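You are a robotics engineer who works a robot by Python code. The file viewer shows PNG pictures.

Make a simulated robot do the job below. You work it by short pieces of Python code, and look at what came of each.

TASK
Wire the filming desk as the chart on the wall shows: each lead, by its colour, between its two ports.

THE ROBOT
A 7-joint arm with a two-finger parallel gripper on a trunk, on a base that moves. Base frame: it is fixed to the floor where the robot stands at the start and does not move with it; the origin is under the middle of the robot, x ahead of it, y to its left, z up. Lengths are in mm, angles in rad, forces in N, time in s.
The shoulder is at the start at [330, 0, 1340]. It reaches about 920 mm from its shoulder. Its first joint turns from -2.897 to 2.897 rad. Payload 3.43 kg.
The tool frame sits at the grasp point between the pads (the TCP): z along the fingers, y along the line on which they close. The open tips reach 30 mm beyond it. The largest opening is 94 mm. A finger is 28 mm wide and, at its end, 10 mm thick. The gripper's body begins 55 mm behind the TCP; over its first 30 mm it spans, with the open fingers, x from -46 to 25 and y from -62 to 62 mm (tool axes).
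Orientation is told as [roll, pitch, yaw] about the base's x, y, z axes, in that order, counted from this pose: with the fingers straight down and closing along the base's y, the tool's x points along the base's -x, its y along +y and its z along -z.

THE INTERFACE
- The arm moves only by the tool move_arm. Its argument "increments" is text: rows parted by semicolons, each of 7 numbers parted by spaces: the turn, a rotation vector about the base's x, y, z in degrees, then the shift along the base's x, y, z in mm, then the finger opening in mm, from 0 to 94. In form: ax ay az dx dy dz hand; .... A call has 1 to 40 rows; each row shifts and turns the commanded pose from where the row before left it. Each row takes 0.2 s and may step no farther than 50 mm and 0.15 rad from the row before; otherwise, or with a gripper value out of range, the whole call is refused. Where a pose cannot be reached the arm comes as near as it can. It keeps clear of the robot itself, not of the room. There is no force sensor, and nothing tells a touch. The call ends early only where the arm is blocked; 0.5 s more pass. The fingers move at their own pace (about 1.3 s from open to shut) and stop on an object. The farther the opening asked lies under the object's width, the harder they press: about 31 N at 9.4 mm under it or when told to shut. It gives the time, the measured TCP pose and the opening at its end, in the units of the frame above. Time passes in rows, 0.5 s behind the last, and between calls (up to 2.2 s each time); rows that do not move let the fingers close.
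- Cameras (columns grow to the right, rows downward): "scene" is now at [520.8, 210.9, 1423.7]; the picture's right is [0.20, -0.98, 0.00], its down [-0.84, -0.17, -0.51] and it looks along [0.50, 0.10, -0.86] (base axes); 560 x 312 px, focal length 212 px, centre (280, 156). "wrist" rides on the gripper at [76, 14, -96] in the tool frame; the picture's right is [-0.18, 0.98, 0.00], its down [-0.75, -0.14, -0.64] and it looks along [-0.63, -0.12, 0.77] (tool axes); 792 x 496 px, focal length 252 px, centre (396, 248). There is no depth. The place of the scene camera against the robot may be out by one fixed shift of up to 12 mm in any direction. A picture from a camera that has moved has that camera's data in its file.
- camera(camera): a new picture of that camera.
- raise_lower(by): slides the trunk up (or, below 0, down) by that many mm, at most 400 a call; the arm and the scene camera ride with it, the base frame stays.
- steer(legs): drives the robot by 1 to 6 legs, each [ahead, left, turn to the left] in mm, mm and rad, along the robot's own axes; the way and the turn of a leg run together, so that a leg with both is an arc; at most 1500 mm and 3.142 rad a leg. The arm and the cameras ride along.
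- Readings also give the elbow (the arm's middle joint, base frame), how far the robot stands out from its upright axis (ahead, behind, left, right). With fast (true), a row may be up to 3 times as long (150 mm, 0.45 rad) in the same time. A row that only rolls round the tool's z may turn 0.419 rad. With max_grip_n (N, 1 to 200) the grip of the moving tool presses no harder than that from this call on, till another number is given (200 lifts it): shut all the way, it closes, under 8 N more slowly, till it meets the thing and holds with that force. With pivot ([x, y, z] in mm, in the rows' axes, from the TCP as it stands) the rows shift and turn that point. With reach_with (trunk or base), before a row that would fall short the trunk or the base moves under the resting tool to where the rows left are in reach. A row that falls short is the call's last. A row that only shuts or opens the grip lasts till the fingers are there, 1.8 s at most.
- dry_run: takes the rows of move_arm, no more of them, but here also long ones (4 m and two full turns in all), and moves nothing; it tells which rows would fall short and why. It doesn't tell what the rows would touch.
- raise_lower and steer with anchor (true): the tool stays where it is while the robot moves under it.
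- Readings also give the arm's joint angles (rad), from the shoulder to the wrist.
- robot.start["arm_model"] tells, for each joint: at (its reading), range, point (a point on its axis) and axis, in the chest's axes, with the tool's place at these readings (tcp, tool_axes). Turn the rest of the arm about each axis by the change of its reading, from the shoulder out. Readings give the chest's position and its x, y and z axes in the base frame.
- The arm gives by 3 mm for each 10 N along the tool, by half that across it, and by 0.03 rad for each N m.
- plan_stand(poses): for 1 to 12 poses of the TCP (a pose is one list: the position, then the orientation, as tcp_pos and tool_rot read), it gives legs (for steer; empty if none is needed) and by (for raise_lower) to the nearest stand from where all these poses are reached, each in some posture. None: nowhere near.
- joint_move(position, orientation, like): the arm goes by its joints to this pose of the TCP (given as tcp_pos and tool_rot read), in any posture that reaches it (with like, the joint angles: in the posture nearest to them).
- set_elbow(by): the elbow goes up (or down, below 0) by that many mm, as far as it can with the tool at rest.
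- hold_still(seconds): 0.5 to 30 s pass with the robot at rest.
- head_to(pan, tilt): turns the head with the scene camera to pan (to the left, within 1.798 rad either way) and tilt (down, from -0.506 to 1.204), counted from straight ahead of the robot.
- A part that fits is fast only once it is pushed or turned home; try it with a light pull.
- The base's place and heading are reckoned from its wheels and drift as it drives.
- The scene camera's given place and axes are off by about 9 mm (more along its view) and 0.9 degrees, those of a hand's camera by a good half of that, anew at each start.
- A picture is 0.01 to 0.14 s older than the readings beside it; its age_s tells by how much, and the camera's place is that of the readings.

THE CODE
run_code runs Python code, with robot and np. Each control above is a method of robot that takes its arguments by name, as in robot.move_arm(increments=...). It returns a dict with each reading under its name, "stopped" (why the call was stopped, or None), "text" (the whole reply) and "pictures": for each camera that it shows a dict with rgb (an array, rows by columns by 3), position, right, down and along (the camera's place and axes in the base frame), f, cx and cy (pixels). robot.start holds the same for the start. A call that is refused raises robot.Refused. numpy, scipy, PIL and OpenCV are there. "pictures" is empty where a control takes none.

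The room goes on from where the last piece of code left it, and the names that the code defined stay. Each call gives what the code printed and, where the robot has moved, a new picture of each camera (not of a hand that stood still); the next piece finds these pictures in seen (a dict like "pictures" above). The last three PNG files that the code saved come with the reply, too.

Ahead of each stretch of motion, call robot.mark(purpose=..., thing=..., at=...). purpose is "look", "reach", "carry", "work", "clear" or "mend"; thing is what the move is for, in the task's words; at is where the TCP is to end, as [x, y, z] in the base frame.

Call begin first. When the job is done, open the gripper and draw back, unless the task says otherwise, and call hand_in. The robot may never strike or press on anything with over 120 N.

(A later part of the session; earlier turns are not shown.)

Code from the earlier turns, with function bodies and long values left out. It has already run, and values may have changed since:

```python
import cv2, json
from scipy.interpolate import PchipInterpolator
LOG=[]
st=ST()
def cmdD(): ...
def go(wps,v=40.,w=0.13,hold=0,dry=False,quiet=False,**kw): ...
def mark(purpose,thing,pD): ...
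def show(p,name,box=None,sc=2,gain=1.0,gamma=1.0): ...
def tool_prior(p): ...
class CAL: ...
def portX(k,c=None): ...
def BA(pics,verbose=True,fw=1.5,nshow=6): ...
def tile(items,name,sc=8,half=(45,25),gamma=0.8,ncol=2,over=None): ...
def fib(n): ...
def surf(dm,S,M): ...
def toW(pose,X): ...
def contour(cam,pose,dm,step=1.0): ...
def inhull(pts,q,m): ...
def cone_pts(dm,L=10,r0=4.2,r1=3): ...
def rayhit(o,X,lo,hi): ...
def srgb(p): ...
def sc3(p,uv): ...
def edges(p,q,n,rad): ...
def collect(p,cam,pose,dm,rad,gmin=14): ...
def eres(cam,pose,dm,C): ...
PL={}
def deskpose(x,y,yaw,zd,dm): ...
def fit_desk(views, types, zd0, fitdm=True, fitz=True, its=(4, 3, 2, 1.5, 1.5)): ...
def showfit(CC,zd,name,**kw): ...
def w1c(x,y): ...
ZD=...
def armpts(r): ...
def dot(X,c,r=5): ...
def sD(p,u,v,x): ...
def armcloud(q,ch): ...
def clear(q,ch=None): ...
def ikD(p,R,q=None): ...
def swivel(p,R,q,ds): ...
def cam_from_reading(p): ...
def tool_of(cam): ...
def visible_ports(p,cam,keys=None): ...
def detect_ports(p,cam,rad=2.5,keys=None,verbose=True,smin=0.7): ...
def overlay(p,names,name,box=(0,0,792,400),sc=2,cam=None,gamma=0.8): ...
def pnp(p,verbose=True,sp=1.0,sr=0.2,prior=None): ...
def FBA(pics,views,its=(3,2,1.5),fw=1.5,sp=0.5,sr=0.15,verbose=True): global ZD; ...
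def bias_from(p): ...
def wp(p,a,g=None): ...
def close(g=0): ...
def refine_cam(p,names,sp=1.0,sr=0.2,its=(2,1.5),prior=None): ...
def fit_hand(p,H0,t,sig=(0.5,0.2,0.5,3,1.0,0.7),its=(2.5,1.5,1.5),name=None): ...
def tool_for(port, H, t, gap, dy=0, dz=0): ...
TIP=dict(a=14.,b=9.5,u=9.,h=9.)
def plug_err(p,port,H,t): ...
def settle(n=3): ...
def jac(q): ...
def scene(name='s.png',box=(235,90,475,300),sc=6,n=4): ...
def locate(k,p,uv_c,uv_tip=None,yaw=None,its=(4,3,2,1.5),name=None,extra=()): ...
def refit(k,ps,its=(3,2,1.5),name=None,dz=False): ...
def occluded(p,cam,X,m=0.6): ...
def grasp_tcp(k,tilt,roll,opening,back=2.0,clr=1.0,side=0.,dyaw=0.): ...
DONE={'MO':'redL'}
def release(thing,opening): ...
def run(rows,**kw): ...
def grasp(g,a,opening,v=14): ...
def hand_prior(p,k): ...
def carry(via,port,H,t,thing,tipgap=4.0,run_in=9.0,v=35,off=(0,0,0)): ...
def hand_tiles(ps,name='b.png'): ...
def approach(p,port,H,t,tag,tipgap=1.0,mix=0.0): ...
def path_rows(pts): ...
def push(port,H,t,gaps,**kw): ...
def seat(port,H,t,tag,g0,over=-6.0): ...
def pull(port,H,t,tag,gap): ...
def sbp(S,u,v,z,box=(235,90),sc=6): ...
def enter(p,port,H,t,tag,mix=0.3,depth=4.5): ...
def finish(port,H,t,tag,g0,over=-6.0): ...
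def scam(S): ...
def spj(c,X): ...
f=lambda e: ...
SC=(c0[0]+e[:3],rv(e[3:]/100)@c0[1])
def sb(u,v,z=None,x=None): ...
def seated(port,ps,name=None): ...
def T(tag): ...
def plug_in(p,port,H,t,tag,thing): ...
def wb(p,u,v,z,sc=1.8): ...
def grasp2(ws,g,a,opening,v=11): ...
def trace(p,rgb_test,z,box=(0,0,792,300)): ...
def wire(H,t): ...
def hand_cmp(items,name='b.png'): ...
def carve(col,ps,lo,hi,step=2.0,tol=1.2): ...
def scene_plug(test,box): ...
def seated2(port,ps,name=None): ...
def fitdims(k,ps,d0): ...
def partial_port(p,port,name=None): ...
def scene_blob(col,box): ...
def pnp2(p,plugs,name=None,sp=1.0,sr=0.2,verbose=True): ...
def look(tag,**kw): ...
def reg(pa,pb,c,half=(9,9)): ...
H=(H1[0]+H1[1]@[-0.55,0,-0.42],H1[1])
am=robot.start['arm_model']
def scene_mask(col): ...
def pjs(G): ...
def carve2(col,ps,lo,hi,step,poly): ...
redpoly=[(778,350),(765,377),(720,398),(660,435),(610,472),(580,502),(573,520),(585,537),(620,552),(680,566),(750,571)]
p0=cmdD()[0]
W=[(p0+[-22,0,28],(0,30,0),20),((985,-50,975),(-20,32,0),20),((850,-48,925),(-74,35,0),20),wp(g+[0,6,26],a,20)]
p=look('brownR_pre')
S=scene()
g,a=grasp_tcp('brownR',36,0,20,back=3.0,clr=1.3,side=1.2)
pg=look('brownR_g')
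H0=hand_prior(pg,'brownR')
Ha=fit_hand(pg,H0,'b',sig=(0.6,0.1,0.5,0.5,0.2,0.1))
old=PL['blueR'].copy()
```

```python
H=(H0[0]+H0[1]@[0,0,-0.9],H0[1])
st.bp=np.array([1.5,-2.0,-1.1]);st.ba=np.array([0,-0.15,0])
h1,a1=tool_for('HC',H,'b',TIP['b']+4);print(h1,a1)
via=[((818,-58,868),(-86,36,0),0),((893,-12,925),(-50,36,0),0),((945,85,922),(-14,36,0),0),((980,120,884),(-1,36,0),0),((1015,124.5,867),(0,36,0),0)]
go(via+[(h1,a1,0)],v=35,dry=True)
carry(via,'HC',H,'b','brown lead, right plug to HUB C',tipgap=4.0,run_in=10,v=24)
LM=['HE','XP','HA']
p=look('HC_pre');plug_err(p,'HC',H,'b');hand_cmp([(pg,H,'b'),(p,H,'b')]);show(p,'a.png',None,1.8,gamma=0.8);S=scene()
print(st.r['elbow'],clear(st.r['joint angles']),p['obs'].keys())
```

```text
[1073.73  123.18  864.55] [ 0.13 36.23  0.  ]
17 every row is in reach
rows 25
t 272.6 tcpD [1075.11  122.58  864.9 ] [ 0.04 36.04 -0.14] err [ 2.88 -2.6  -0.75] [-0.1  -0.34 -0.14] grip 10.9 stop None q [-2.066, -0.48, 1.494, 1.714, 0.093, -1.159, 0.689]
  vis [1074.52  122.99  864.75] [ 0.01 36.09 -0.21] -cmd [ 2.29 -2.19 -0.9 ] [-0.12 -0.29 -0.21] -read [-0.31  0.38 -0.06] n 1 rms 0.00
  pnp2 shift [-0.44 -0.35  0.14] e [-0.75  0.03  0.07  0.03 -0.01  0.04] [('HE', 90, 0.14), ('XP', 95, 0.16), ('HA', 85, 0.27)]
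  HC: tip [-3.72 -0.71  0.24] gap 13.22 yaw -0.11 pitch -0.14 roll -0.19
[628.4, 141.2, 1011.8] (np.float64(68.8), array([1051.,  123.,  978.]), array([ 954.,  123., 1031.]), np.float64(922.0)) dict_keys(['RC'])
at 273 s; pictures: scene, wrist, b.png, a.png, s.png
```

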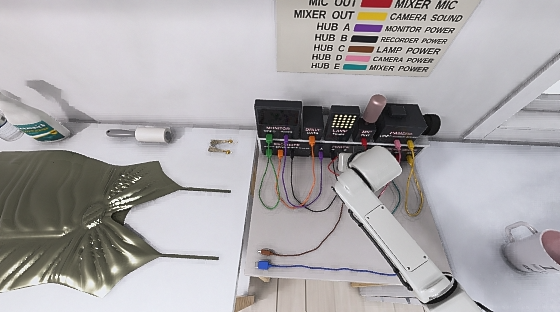

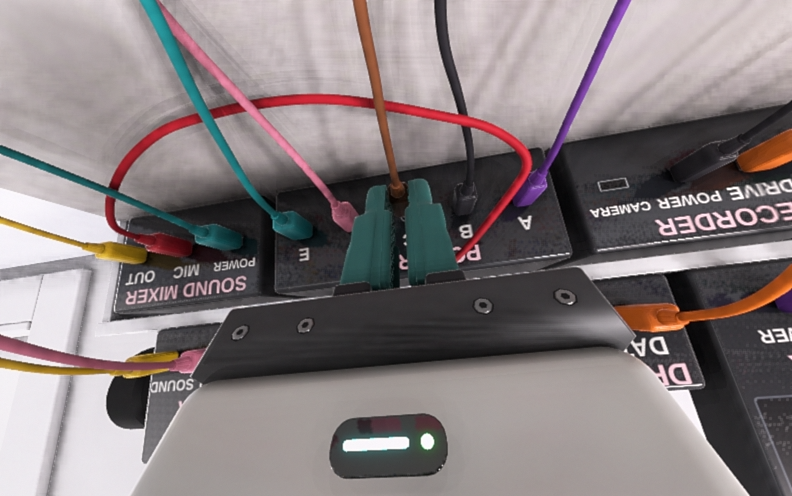

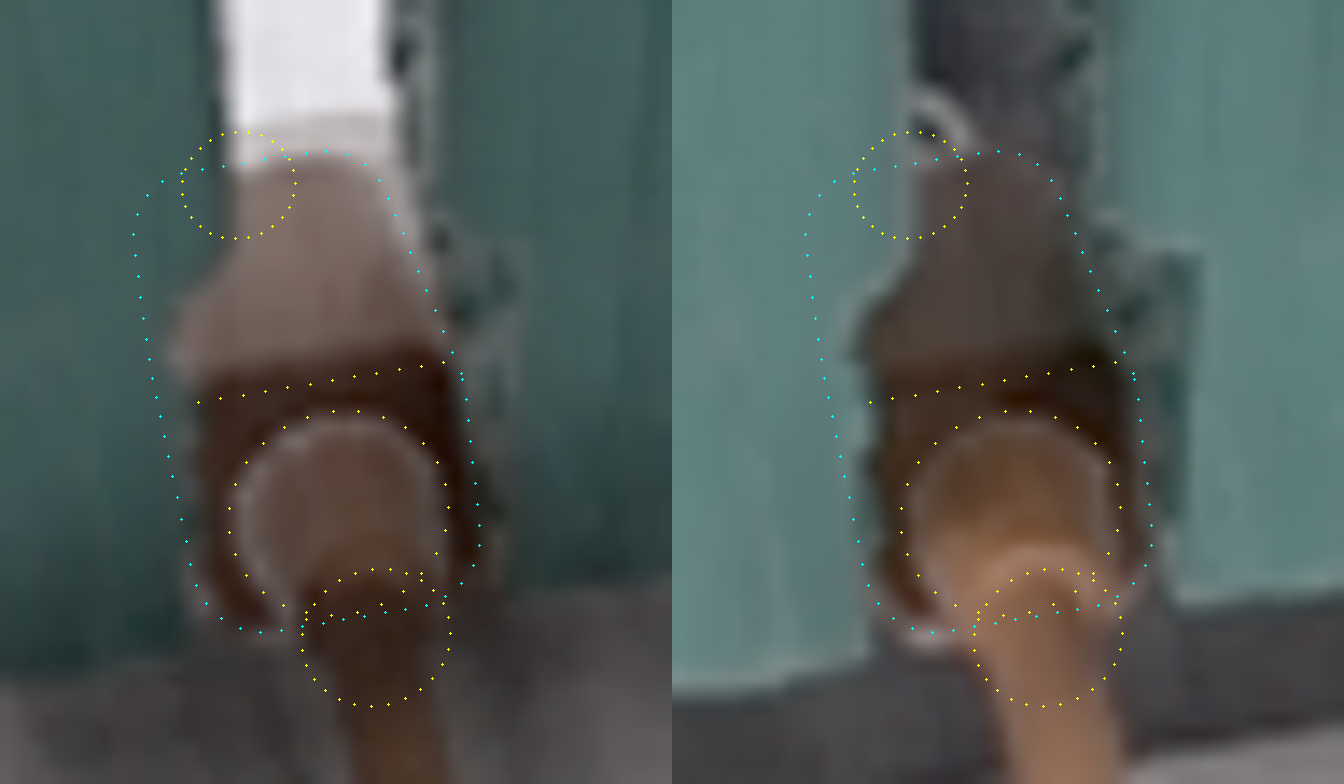

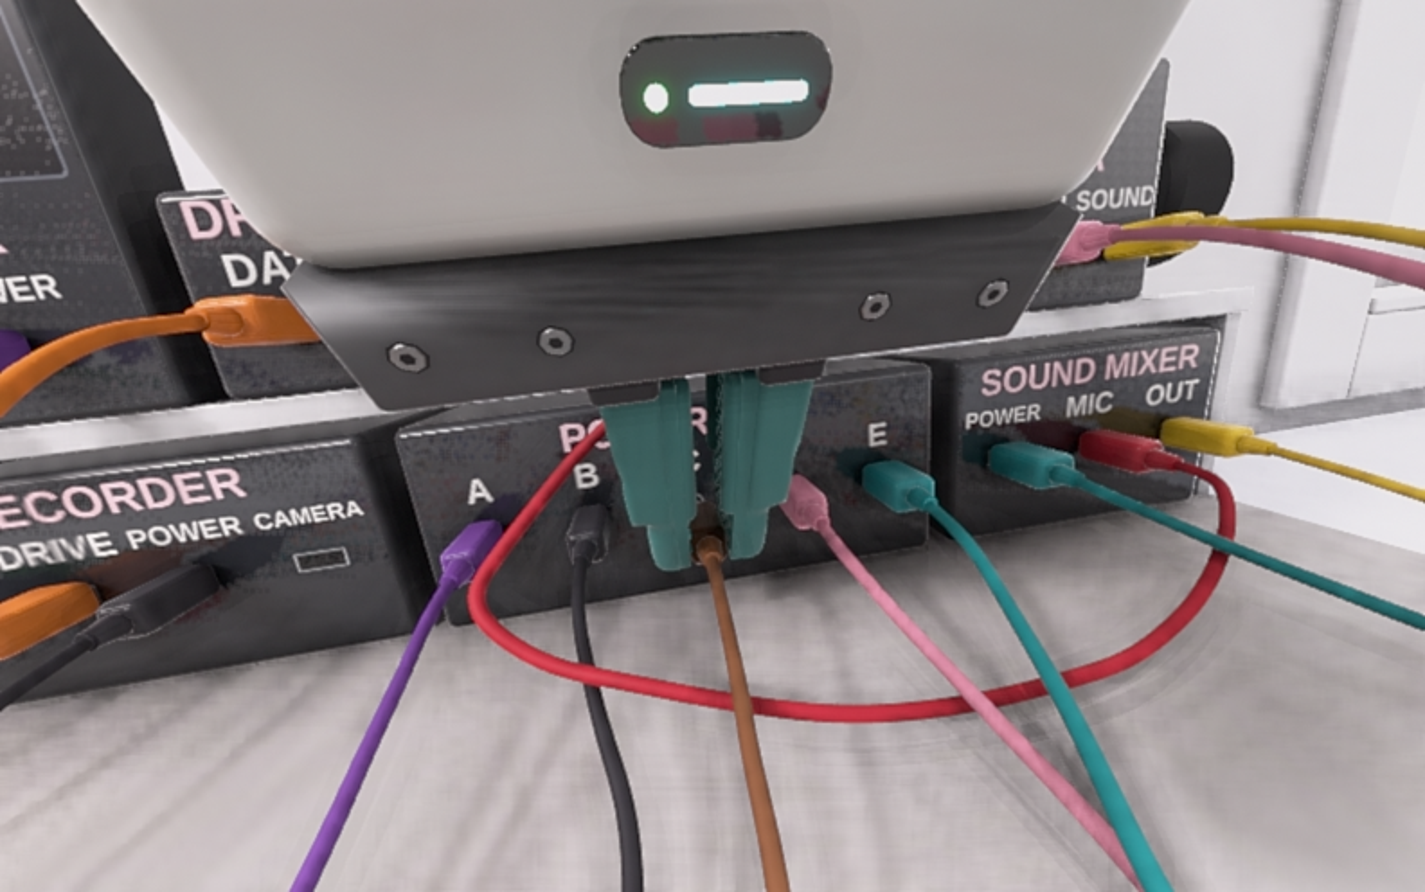

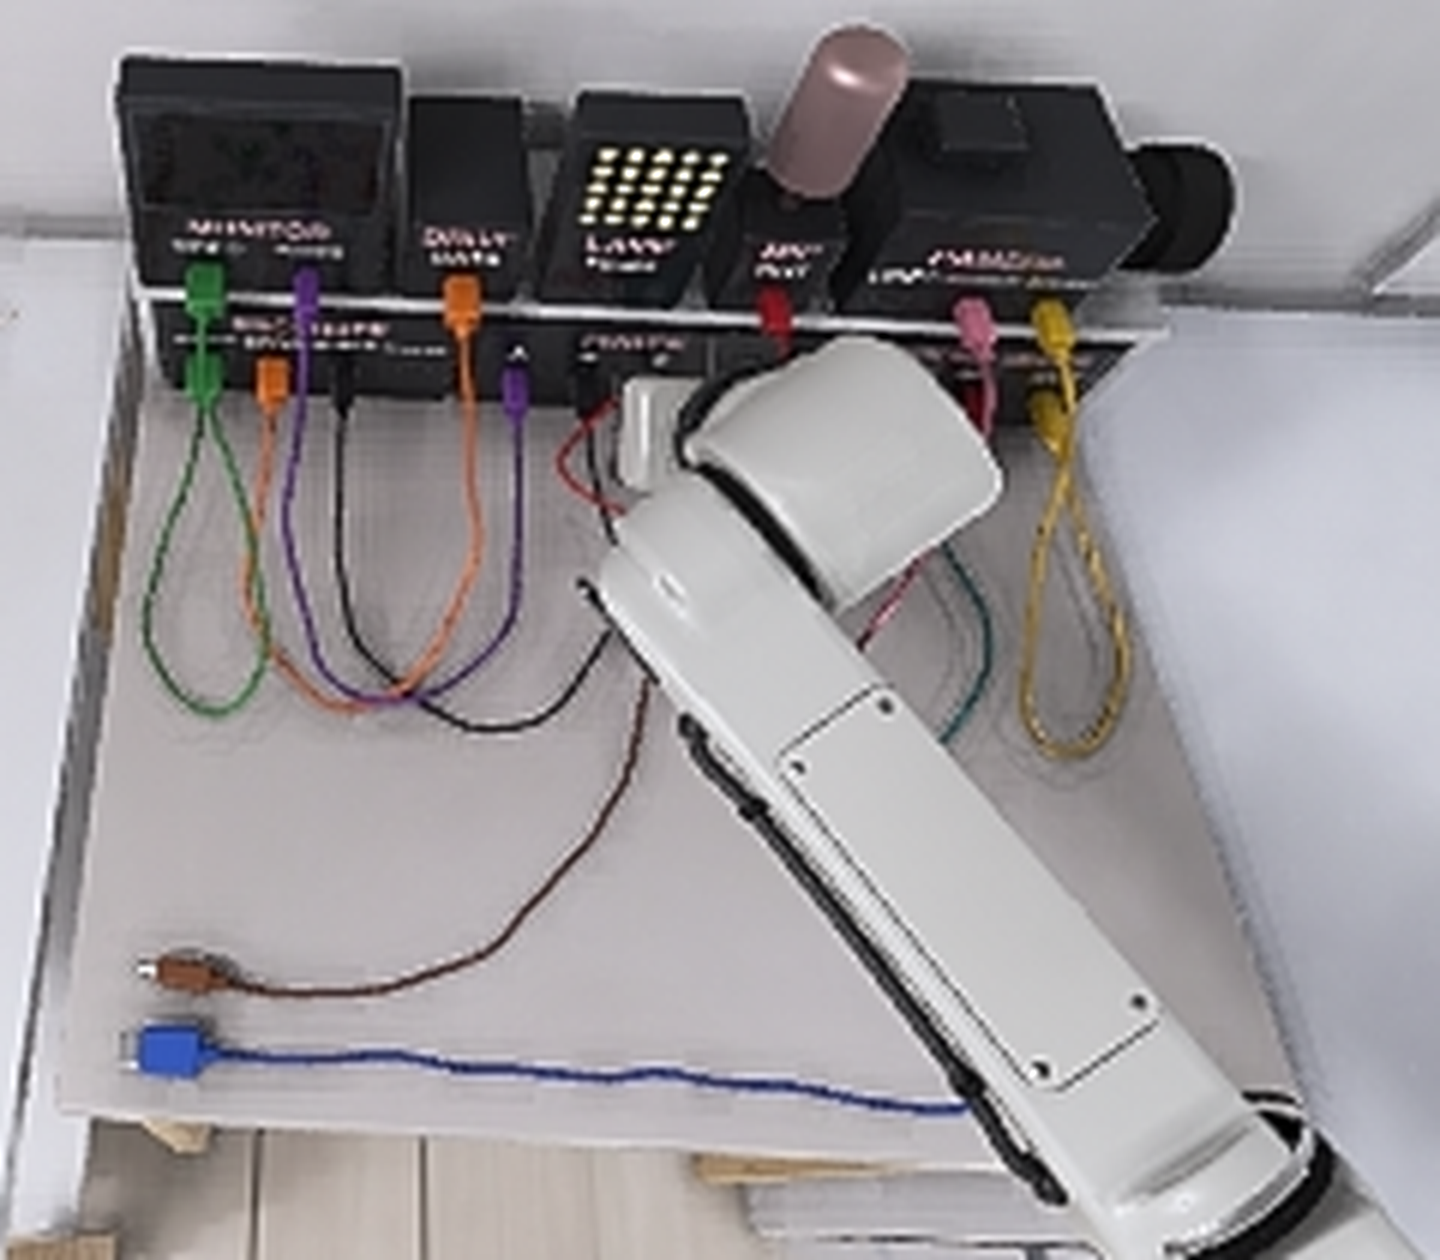

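```python
LM=['HE','XP','XO']
plug_in(p,'HC',H,'b','HC','brown lead, right plug into HUB C')
show(LOG[-1],'a.png',None,1.8,gamma=0.8);S=scene()
```

```text
HC: tip [-3.72 -0.71  0.24] gap 13.22 yaw -0.11 pitch -0.14 roll -0.19
  HC: tip [-3.72 -0.71  0.24] gap 13.22 yaw -0.11 pitch -0.14 roll -0.19
t 273.9 tcpD [1081.86  123.75  864.4 ] [ 0.13 36.21  0.23] err [ 1.38 -1.82 -1.01] [-0.07 -0.27  0.1 ] grip 10.9 stop None q [-2.093, -0.494, 1.511, 1.693, 0.106, -1.143, 0.698]
  vis [1080.95  123.44  864.78] [ 0.09 36.25  0.17] -cmd [ 0.47 -2.13 -0.63] [-0.12 -0.23  0.04] -read [-0.24  0.05 -0.5 ] n 1 rms 0.00
  pnp2 shift [-0.33 -0.2  -0.16] e [-0.57 -0.15 -0.67  0.16 -0.   -0.06] [('HE', 94, 0.12), ('XP', 107, 0.18), ('XO', 118, 0.32)]
  HC: tip [2.91 0.12 0.09] gap 6.59 yaw -0.09 pitch 0.03 roll 0.28
t 275.0 tcpD [1087.63  123.83  865.6 ] [ 0.43 35.52  0.09] err [-3.85 -1.77  0.19] [ 0.22 -0.96 -0.04] grip 10.9 stop None q [-2.135, -0.52, 1.536, 1.669, 0.134, -1.145, 0.707]
  vis [1088.04  123.24  864.89] [ 0.34 35.57  0.06] -cmd [-3.44 -2.36 -0.52] [ 0.13 -0.91 -0.07] -read [ 0.38 -0.45  0.02] n 1 rms 0.00
  pnp2 shift [-0.32 -0.17  0.11] e [ 0.06 -0.63  0.13 -0.01 -0.   -0.09] [('HE', 100, 0.14), ('XP', 117, 0.2), ('XO', 125, 0.34)]
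  HC: tip [ 9.68  0.   -0.02] gap -0.18 yaw 0.17 pitch -0.67 roll 0.06
t 275.7 tcpD [1087.37  123.58  864.4 ] [ 0.61 36.84  0.32] err [ 3.41 -2.   -1.01] [0.4  0.36 0.19] grip 10.9 stop None q [-2.11, -0.504, 1.522, 1.676, 0.112, -1.124, 0.702]
  vis [1087.28  122.97  864.08] [ 0.49 36.82  0.28] -cmd [ 3.32 -2.61 -1.34] [0.28 0.34 0.15] -read [ 0.59 -0.51  0.41] n 1 rms 0.00
  pnp2 shift [-0.25 -0.14  0.21] e [ 0.34 -0.65  0.62 -0.08 -0.01 -0.07] [('HE', 101, 0.13), ('XP', 112, 0.2), ('XO', 123, 0.29)]
  HC: tip [ 9.56 -0.03  0.15] gap -0.07 yaw 0.33 pitch 0.58 roll 0.23
at 276 s; pictures: scene, wrist, b.png, a.png, s.png
```

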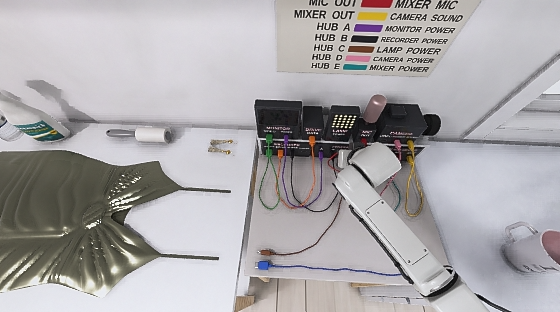

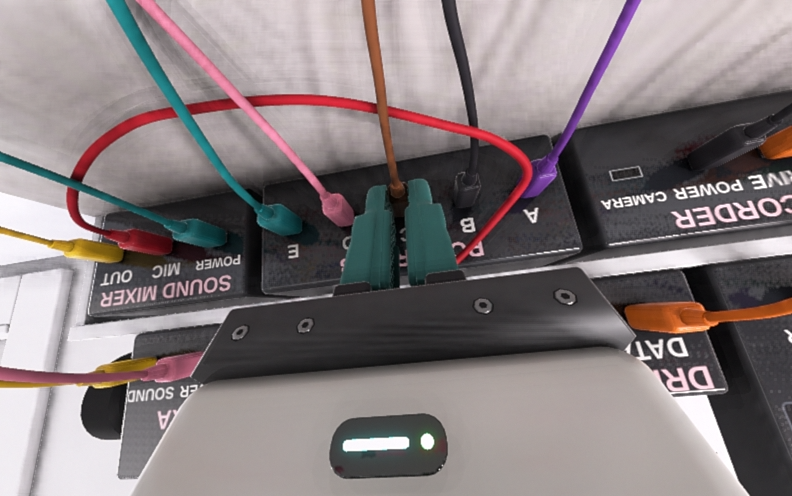

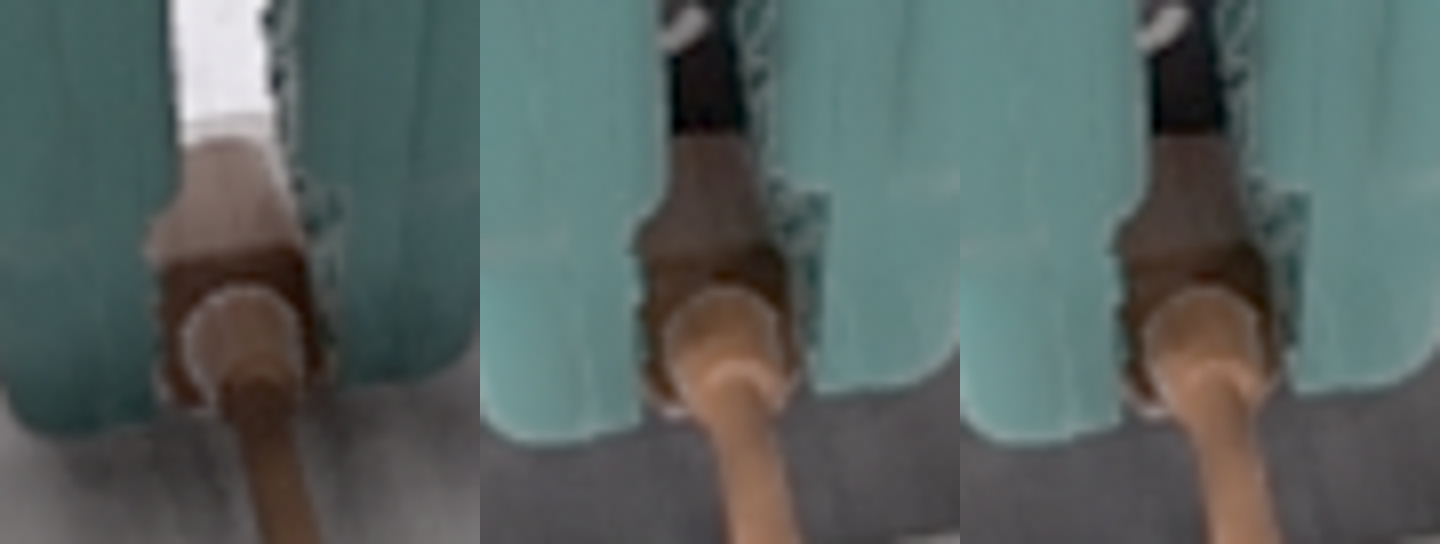

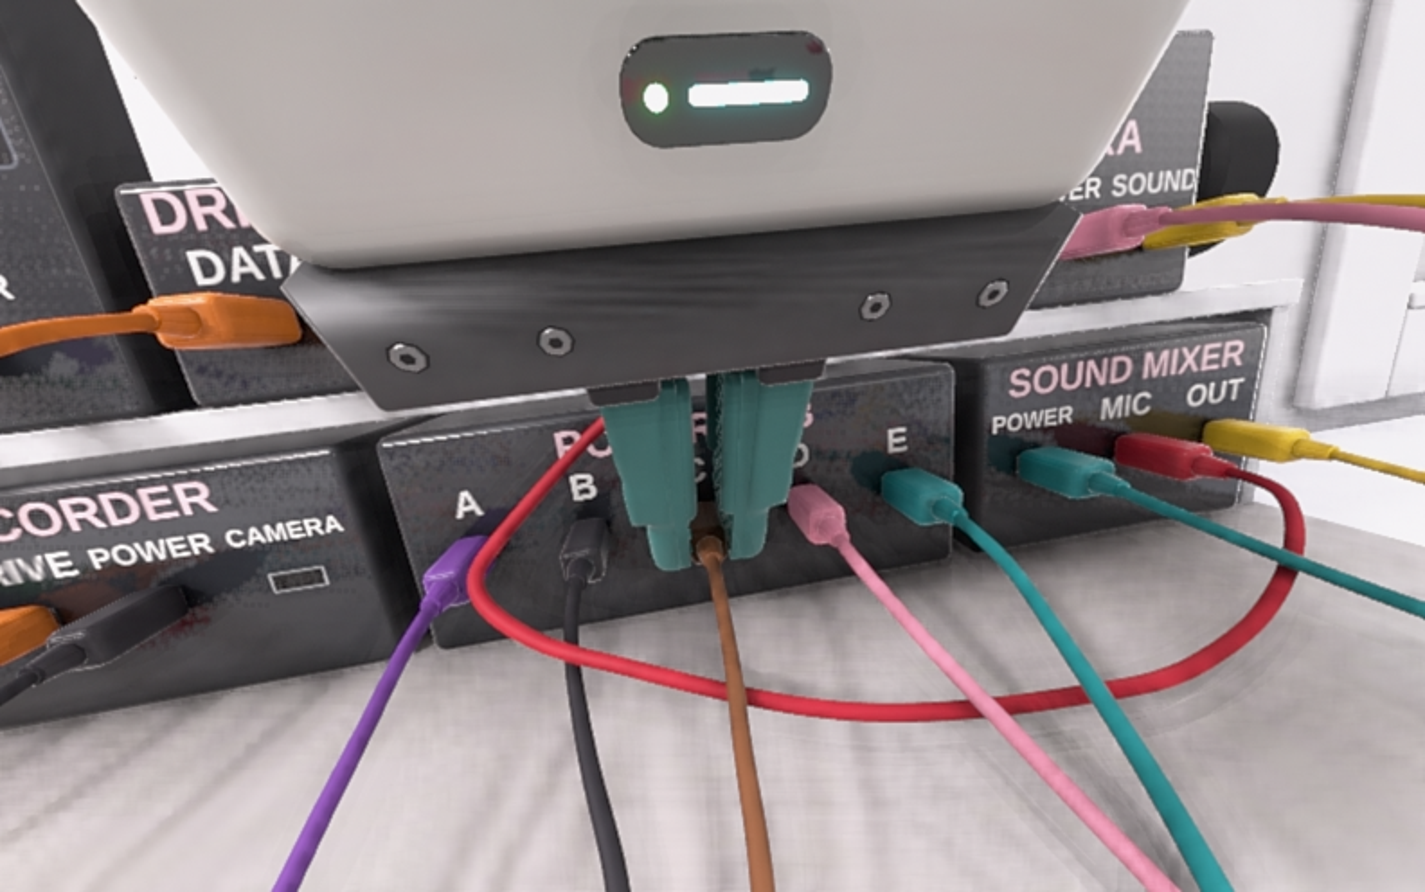

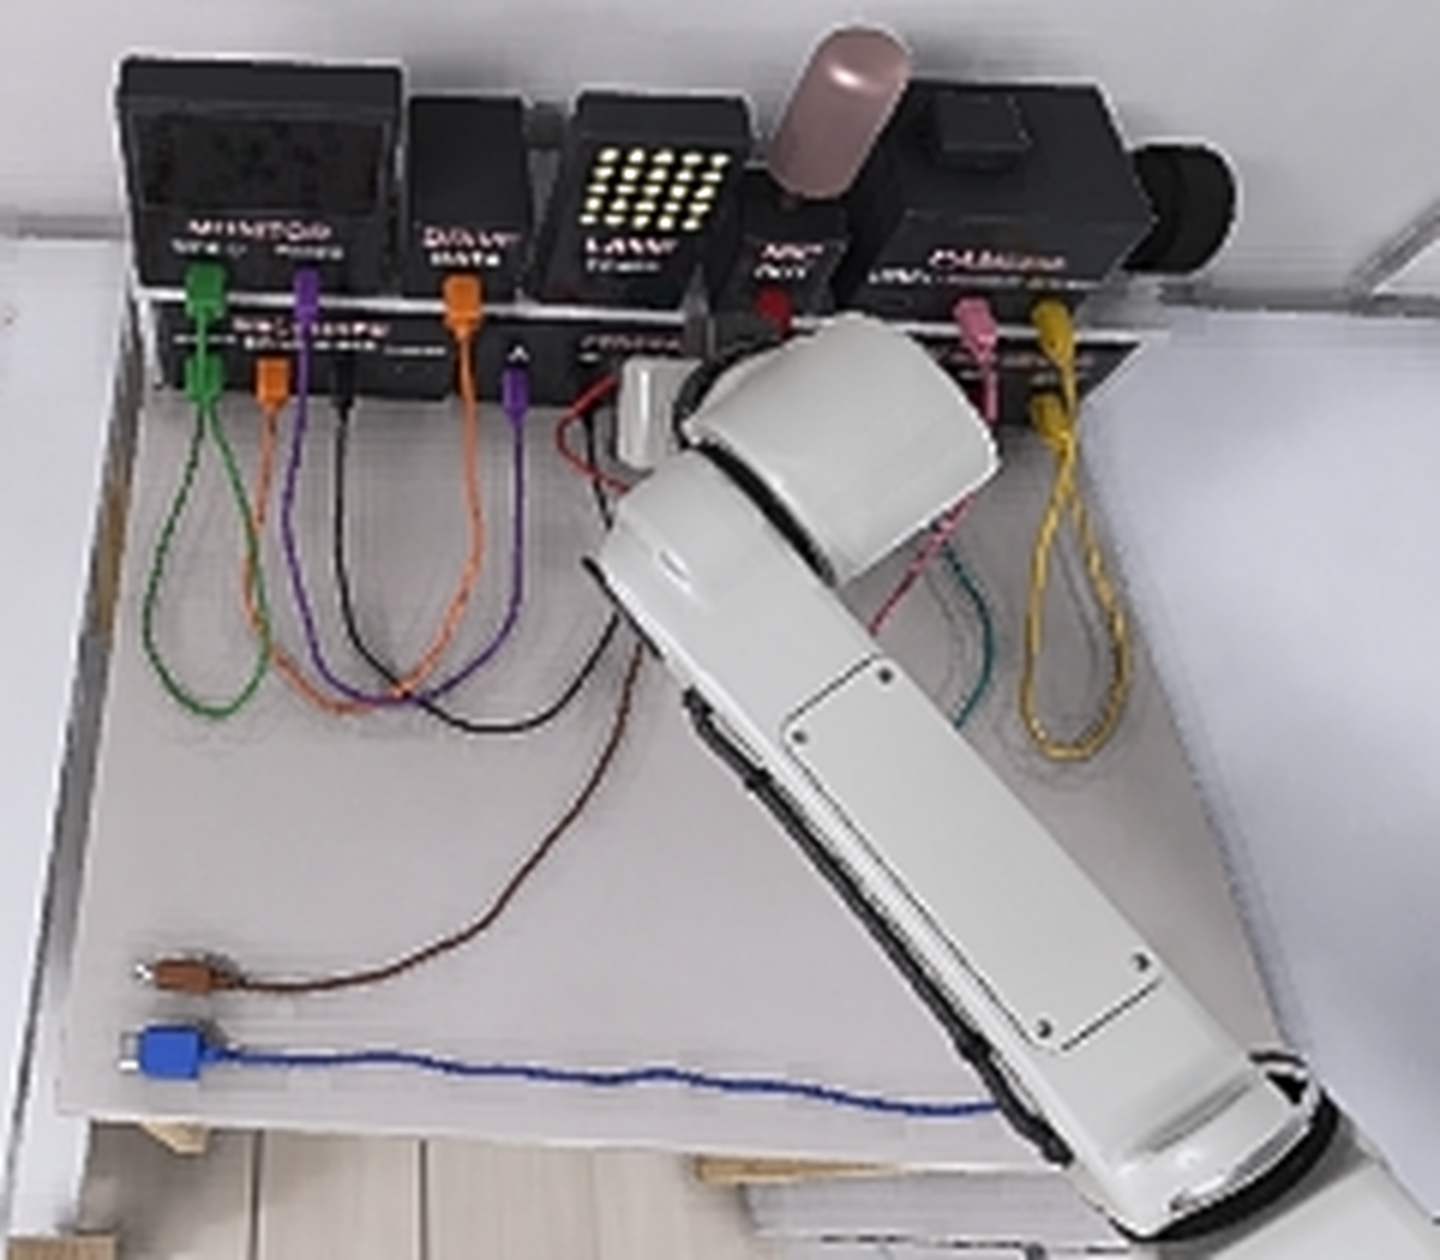

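```python
DONE['HC']=dict(H=H);LM=[]
c=sb(183,975,z=ZD+6);print(c,sb(140,971,z=ZD+6),sb(169,1052,z=ZD+6))
PL['brownL']=np.array([c[0]-0.8,c[1],86.])
st.bp=np.array([1.8,-1.8,-0.6]);st.ba=np.array([0,-0.1,0])
g,a=grasp_tcp('brownL',30,0,20,back=3.0,clr=1.3,side=-1.3);print(g,a)
p0=cmdD()[0]
W=[(p0+[-32,0,25],(0,36,0),20),((985,160,940),(16,33,0),20),((850,285,920),(70,30,0),20),wp(g+[0,-6,26],a,20)]
go(W,v=45,dry=True)
release('brown lead, right plug',20)
mark('reach','brown lead, left plug',g)
go(W,v=42,hold=1)
p=look('brownL_pre');refit('brownL',[p],its=(3,2,1.5,1.5),name='b.png');refit('blueL',[p],its=(2,1.5));show(p,'a.png',None,1.8,gamma=0.8);S=scene()
print(st.r['elbow'],clear(st.r['joint angles']))
```

```text
[810.   354.86 805.55] [810.67 374.05 805.55] [779.36 358.24 805.55]
[809.3  337.68 833.83] [86. 30.  0.]
15 every row is in reach
t 276.5 tcpD [1085.36  121.59  864.8 ] [ 0.54 36.38  0.23] err [ 1.39 -3.99 -0.61] [ 0.33 -0.1   0.1 ] grip 20.0 stop None q [-2.105, -0.506, 1.518, 1.681, 0.119, -1.131, 0.696]
t 279.9 tcpD [808.05 330.95 857.1 ] [85.91 29.91 -0.1 ] err [ 0.54 -2.53 -3.33] [-0.09 -0.19 -0.1 ] grip 20.1 stop None q [-1.95, -0.702, 0.826, 2.206, 0.597, -1.161, -0.206]
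  vis [808.02 330.63 856.9 ] [85.87 29.86 -0.16] -cmd [ 0.52 -2.86 -3.54] [-0.13 -0.24 -0.16] -read [0. 0. 0.] n 0 rms nan
   brownL [808.78 357.23  86.45   0.  ] [(79, 0.15)]
   blueL [778.22 359.94  90.72   0.  ] [(84, 0.21)]
[635.7, 78.0, 1039.8] (np.float64(268.3), array([852., 275., 948.]), array([ 800.,  229., 1034.]), np.float64(924.0))
at 280 s; pictures: scene, wrist, b.png, a.png, s.png
```

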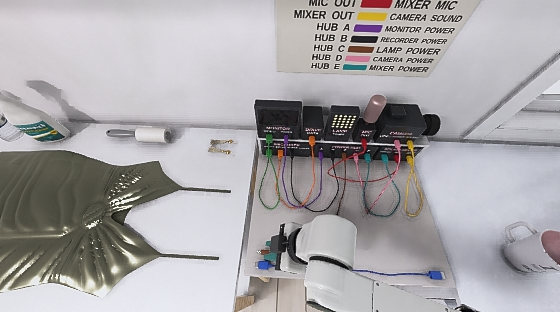

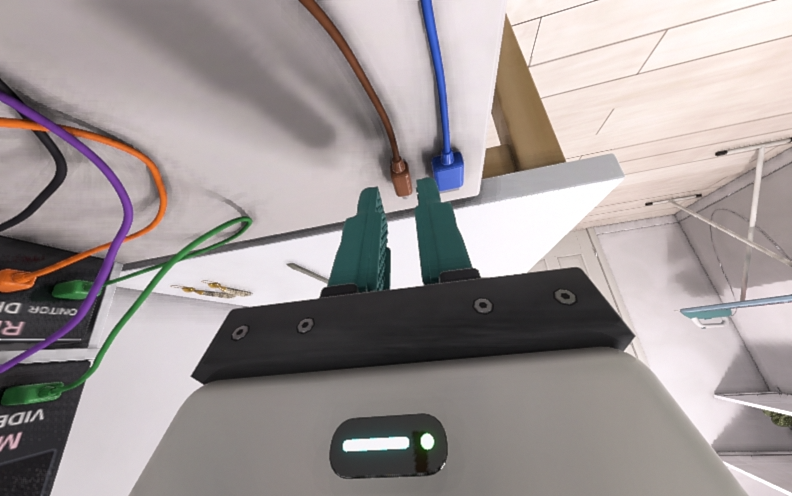

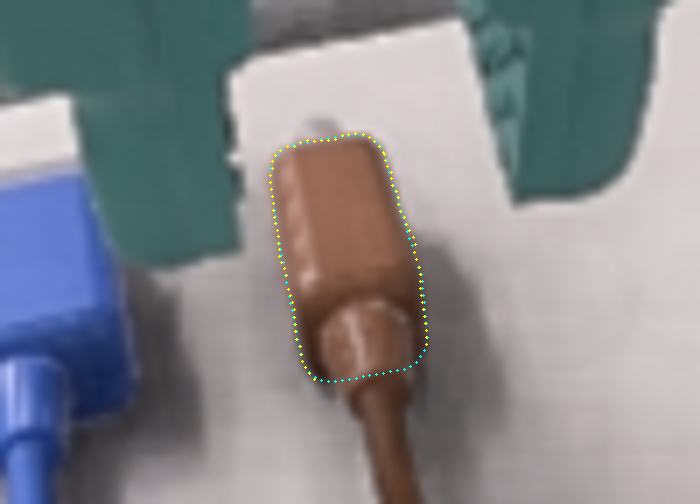

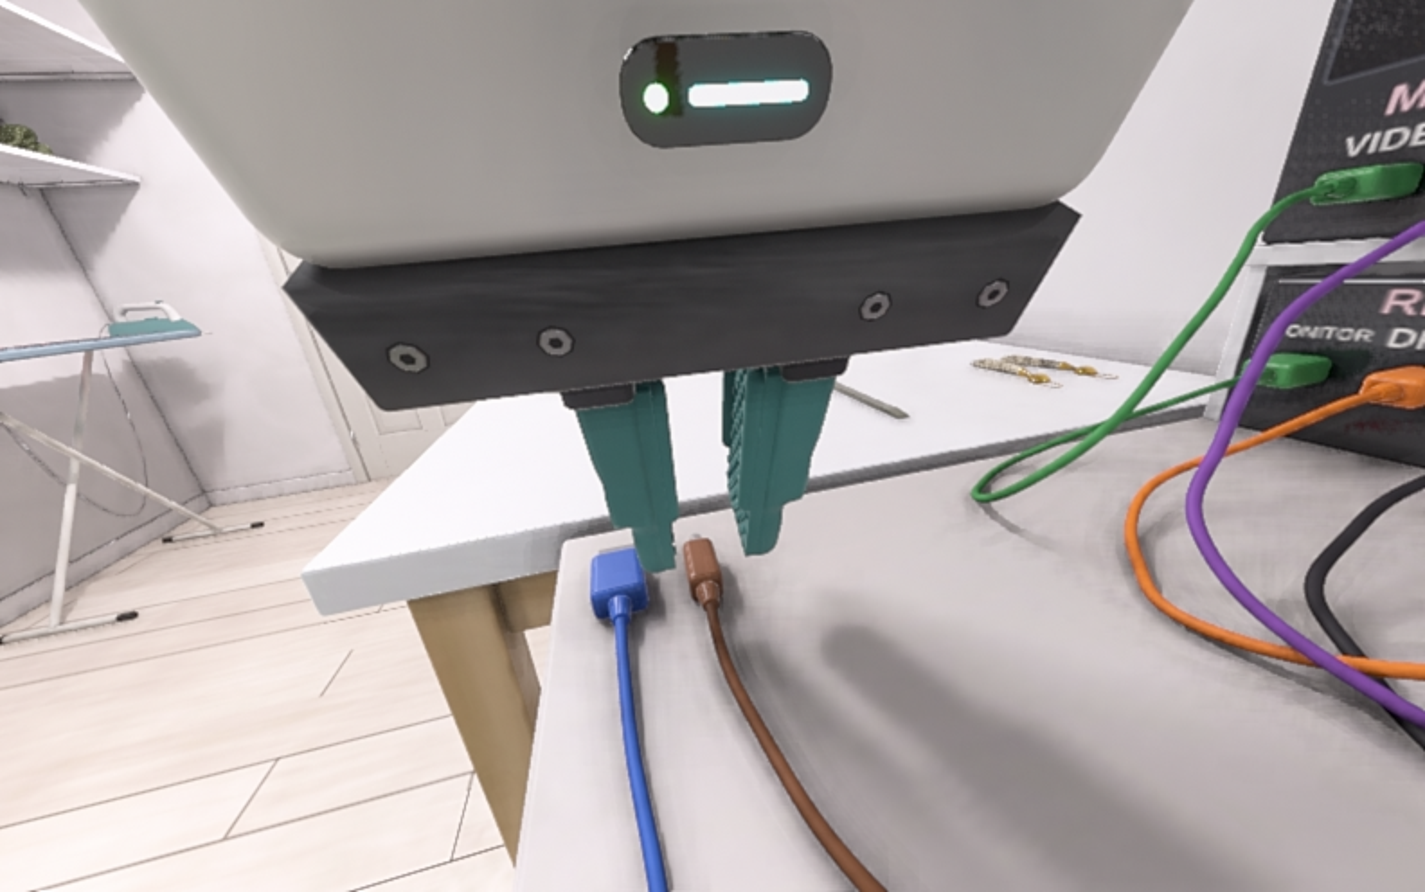

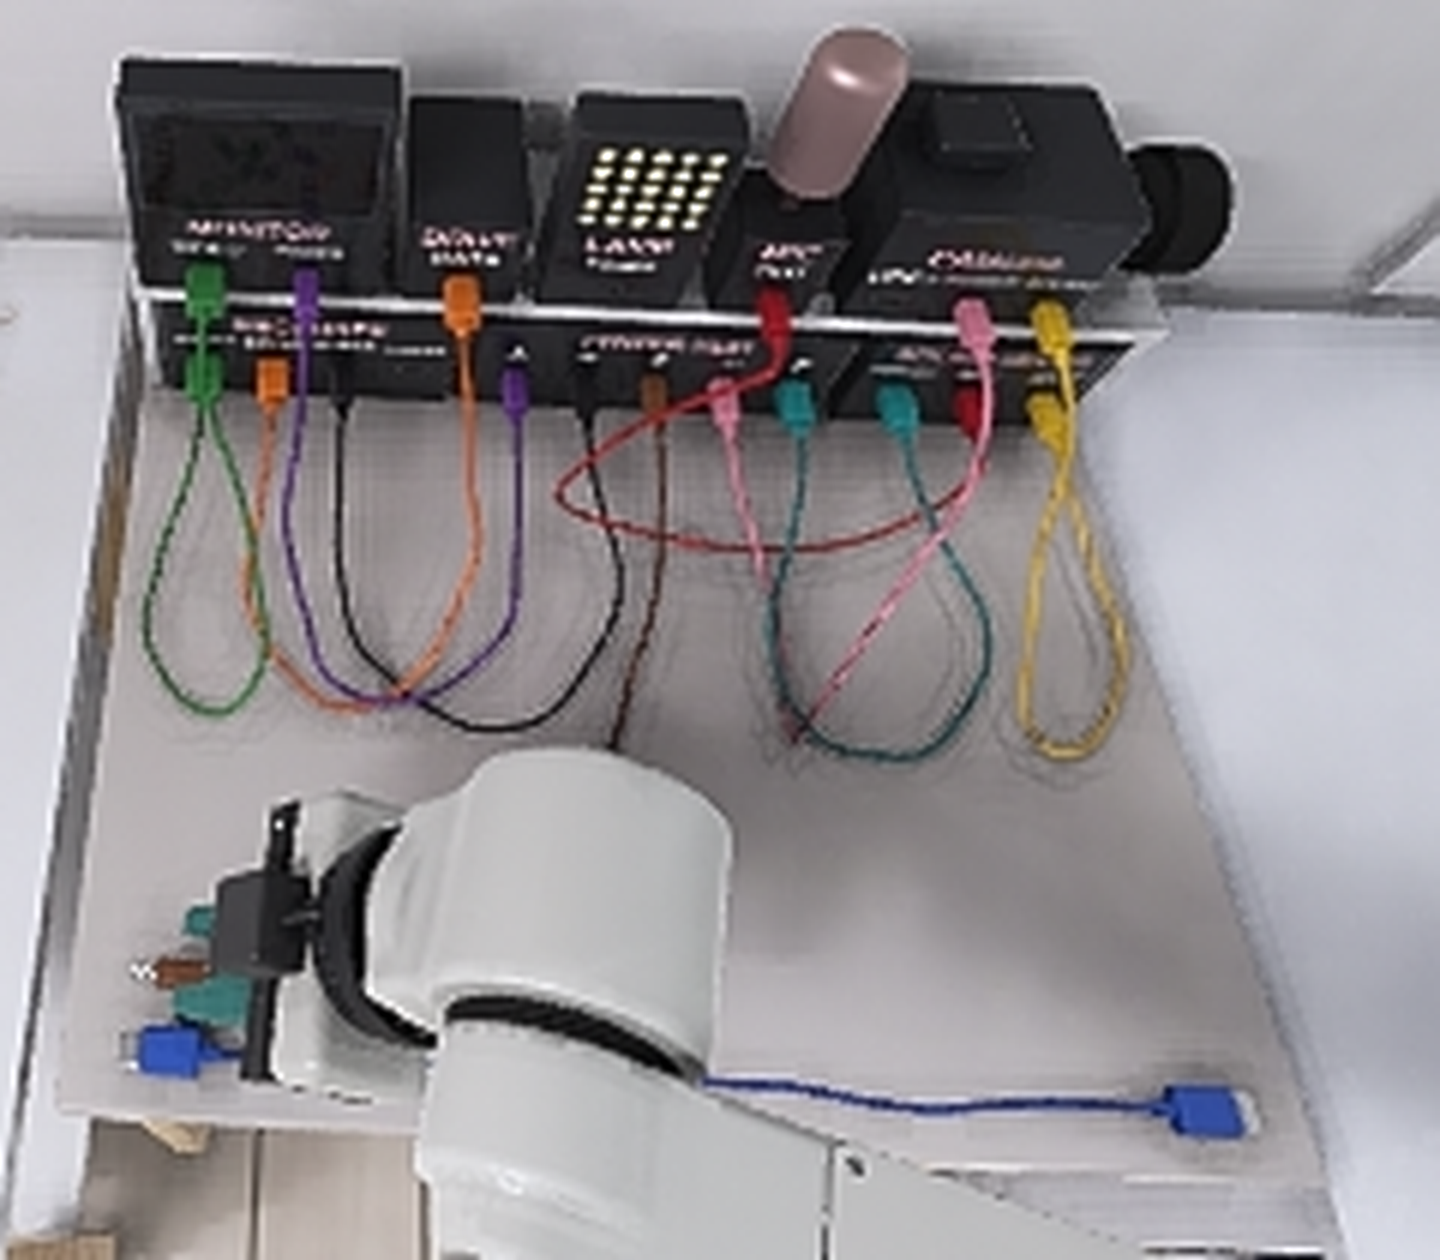

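```python
PL['brownL'][1]-=0.7
st.bp=np.array([1.3,-2.2,-1.3]);st.ba=np.array([-0.05,-0.15,0.])
g,a=grasp_tcp('brownL',30,0,20,back=3.0,clr=1.5,side=-1.5);print(g,a)
mark('reach','brown lead, left plug',g)
grasp(g,a,20)
pg=look('brownL_g');old=PL['blueL'].copy();refit('blueL',[pg],its=(2,1.5));PL['blueL']=old
PL['brownL'][1]+=0.7
H0=hand_prior(pg,'brownL');Ha=fit_hand(pg,H0,'b',sig=(0.6,0.1,0.5,0.5,0.2,0.1))
hand_cmp([(pg,H0,'b'),(pg,Ha,'b')]);print(st.r['elbow'],clear(st.r['joint angles']))
```

```text
[809.21 339.35 834.03] [86.45 30.    0.  ]
t 281.6 tcpD [808.15 338.33 832.9 ] [86.43 29.91 -0.1 ] err [ 0.24 -3.22 -2.43] [-0.08 -0.24 -0.1 ] grip 10.6 stop None q [-1.962, -0.668, 0.813, 2.133, 0.583, -1.119, -0.236]
  vis [808.04 338.84 833.1 ] [86.37 29.89 -0.11] -cmd [ 0.12 -2.71 -2.23] [-0.13 -0.26 -0.11] -read [0. 0. 0.] n 0 rms nan
   blueL [778.2  358.42  90.33   0.  ] [(87, 0.23)]
  off-centre before closing 0.47 yaw diff -0.1
  finger front corner behind body front 4.3, low corner [-15.59   0.    -5.45]
in hand: d [-0.14  0.07 -0.89 -0.05  0.01 -0.  ] sd [0.53 0.08 0.28 0.49 0.2  0.1 ] n 23 rms 0.21
[631.0, 89.2, 1033.1] (np.float64(267.8), array([852., 285., 925.]), array([ 801.,  238., 1011.]), np.float64(901.0))
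at 282 s; pictures: scene, wrist, b.png
```

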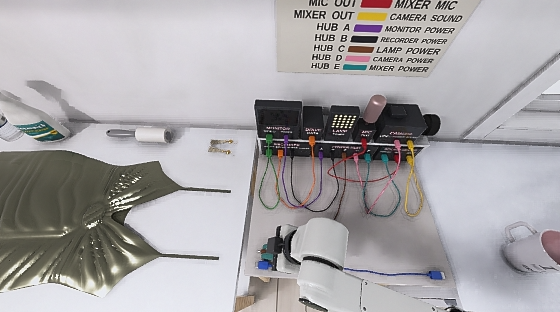

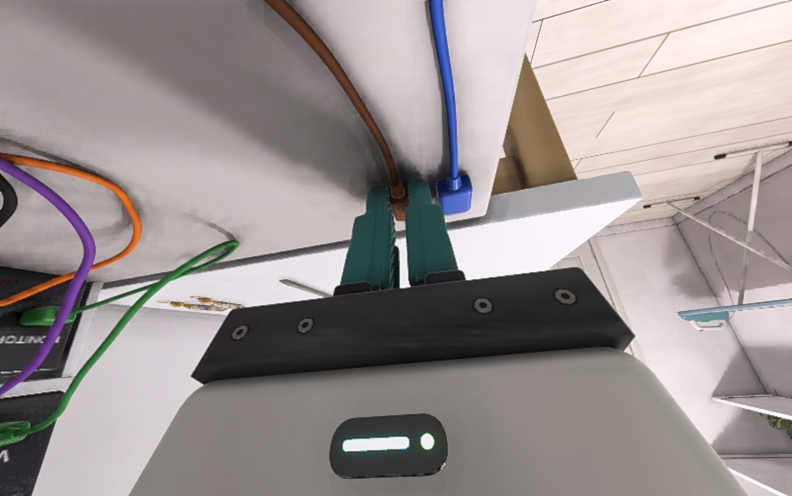

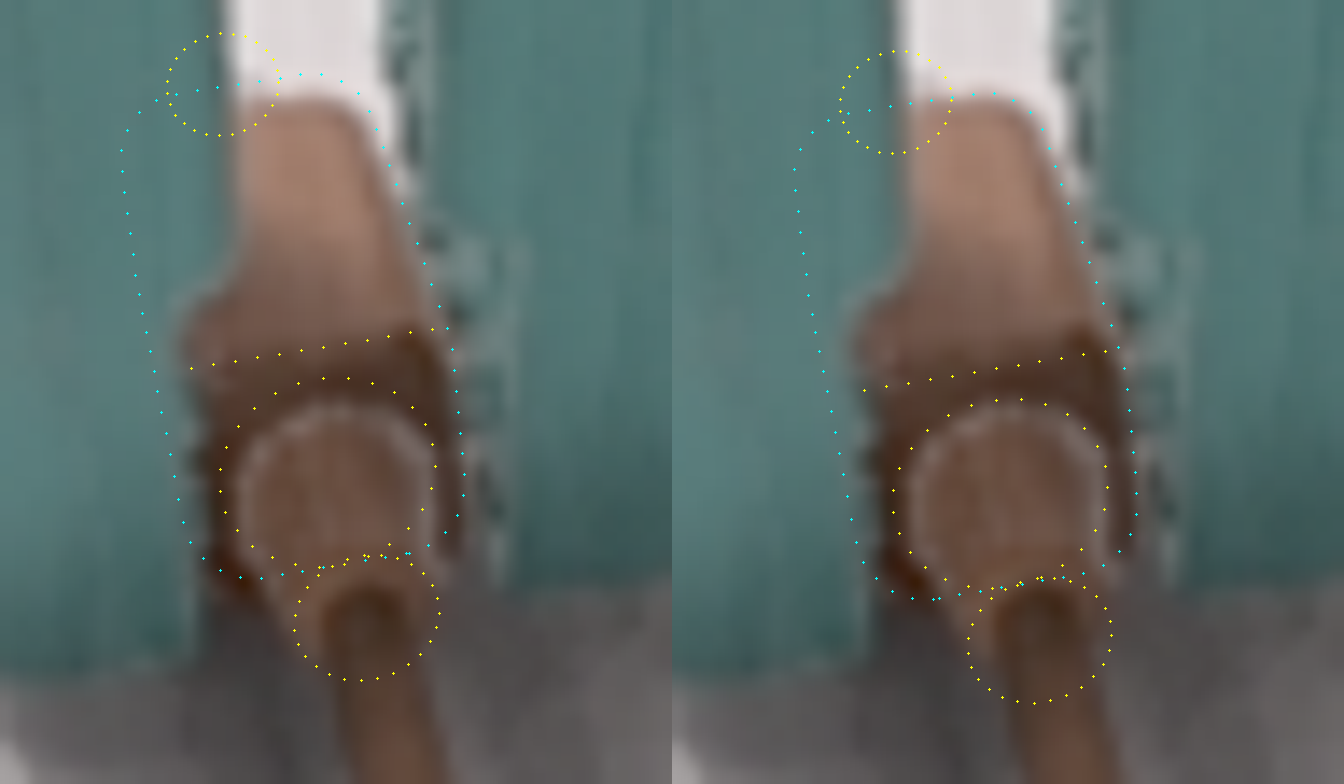

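```python
H=(H0[0]+H0[1]@[-1.5,0,-0.05],H0[1])
st.bp=np.array([1.5,-2.3,-1.0]);st.ba=np.array([0,-0.15,0])
h1,a1=tool_for('LP',H,'b',TIP['b']+4);print(h1,a1)
via=[((815,326,874),(83,30,0),0),((872,255,940),(50,30,0),0),((966,184,960),(12,30,0),0),((1030,164,950),(0,30,0),0)]
go(via+[(h1,a1,0)],v=35,dry=True)
carry(via,'LP',H,'b','brown lead, left plug to LAMP POWER',tipgap=4.0,run_in=7,v=30)
LM=['DD','MO','HA']
p=look('LP_pre');plug_err(p,'LP',H,'b');hand_cmp([(pg,H,'b'),(p,H,'b')]);show(p,'a.png',None,1.8,gamma=0.8);S=scene()
print(st.r['elbow'],clear(st.r['joint angles']),p['obs'].keys())
```

```text
[1075.24  162.21  944.06] [ 0.13 29.89  0.  ]
16 every row is in reach
rows 20
t 285.7 tcpD [1074.93  162.6   943.9 ] [ 0.02 30.02  0.1 ] err [ 1.18 -1.91 -1.16] [-0.11 -0.01  0.1 ] grip 10.6 stop None q [-2.281, -0.59, 1.655, 1.864, 0.246, -1.482, 0.768]
  vis [1075.63  162.25  943.6 ] [ 0.01 30.07  0.08] -cmd [ 1.89 -2.26 -1.46] [-0.12  0.03  0.08] -read [ 0.25  0.49 -0.03] n 2 rms 0.00
  pnp2 shift [-0.01 -0.   -0.05] e [ 0.24  0.48 -0.08  0.03 -0.04  0.01] [('DD', 108, 0.25), ('MO', 81, 0.18), ('HA', 82, 0.14)]
  LP: tip [-3.53 -0.01 -0.36] gap 13.03 yaw -0.12 pitch 0.21 roll 0.07
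[678.5, 150.9, 1032.4] (np.float64(56.3), array([1064.,  163., 1058.]), array([ 972.,  163., 1121.]), np.float64(1002.0)) dict_keys(['CV', 'RC'])
at 286 s; pictures: scene, wrist, b.png, a.png, s.png
```

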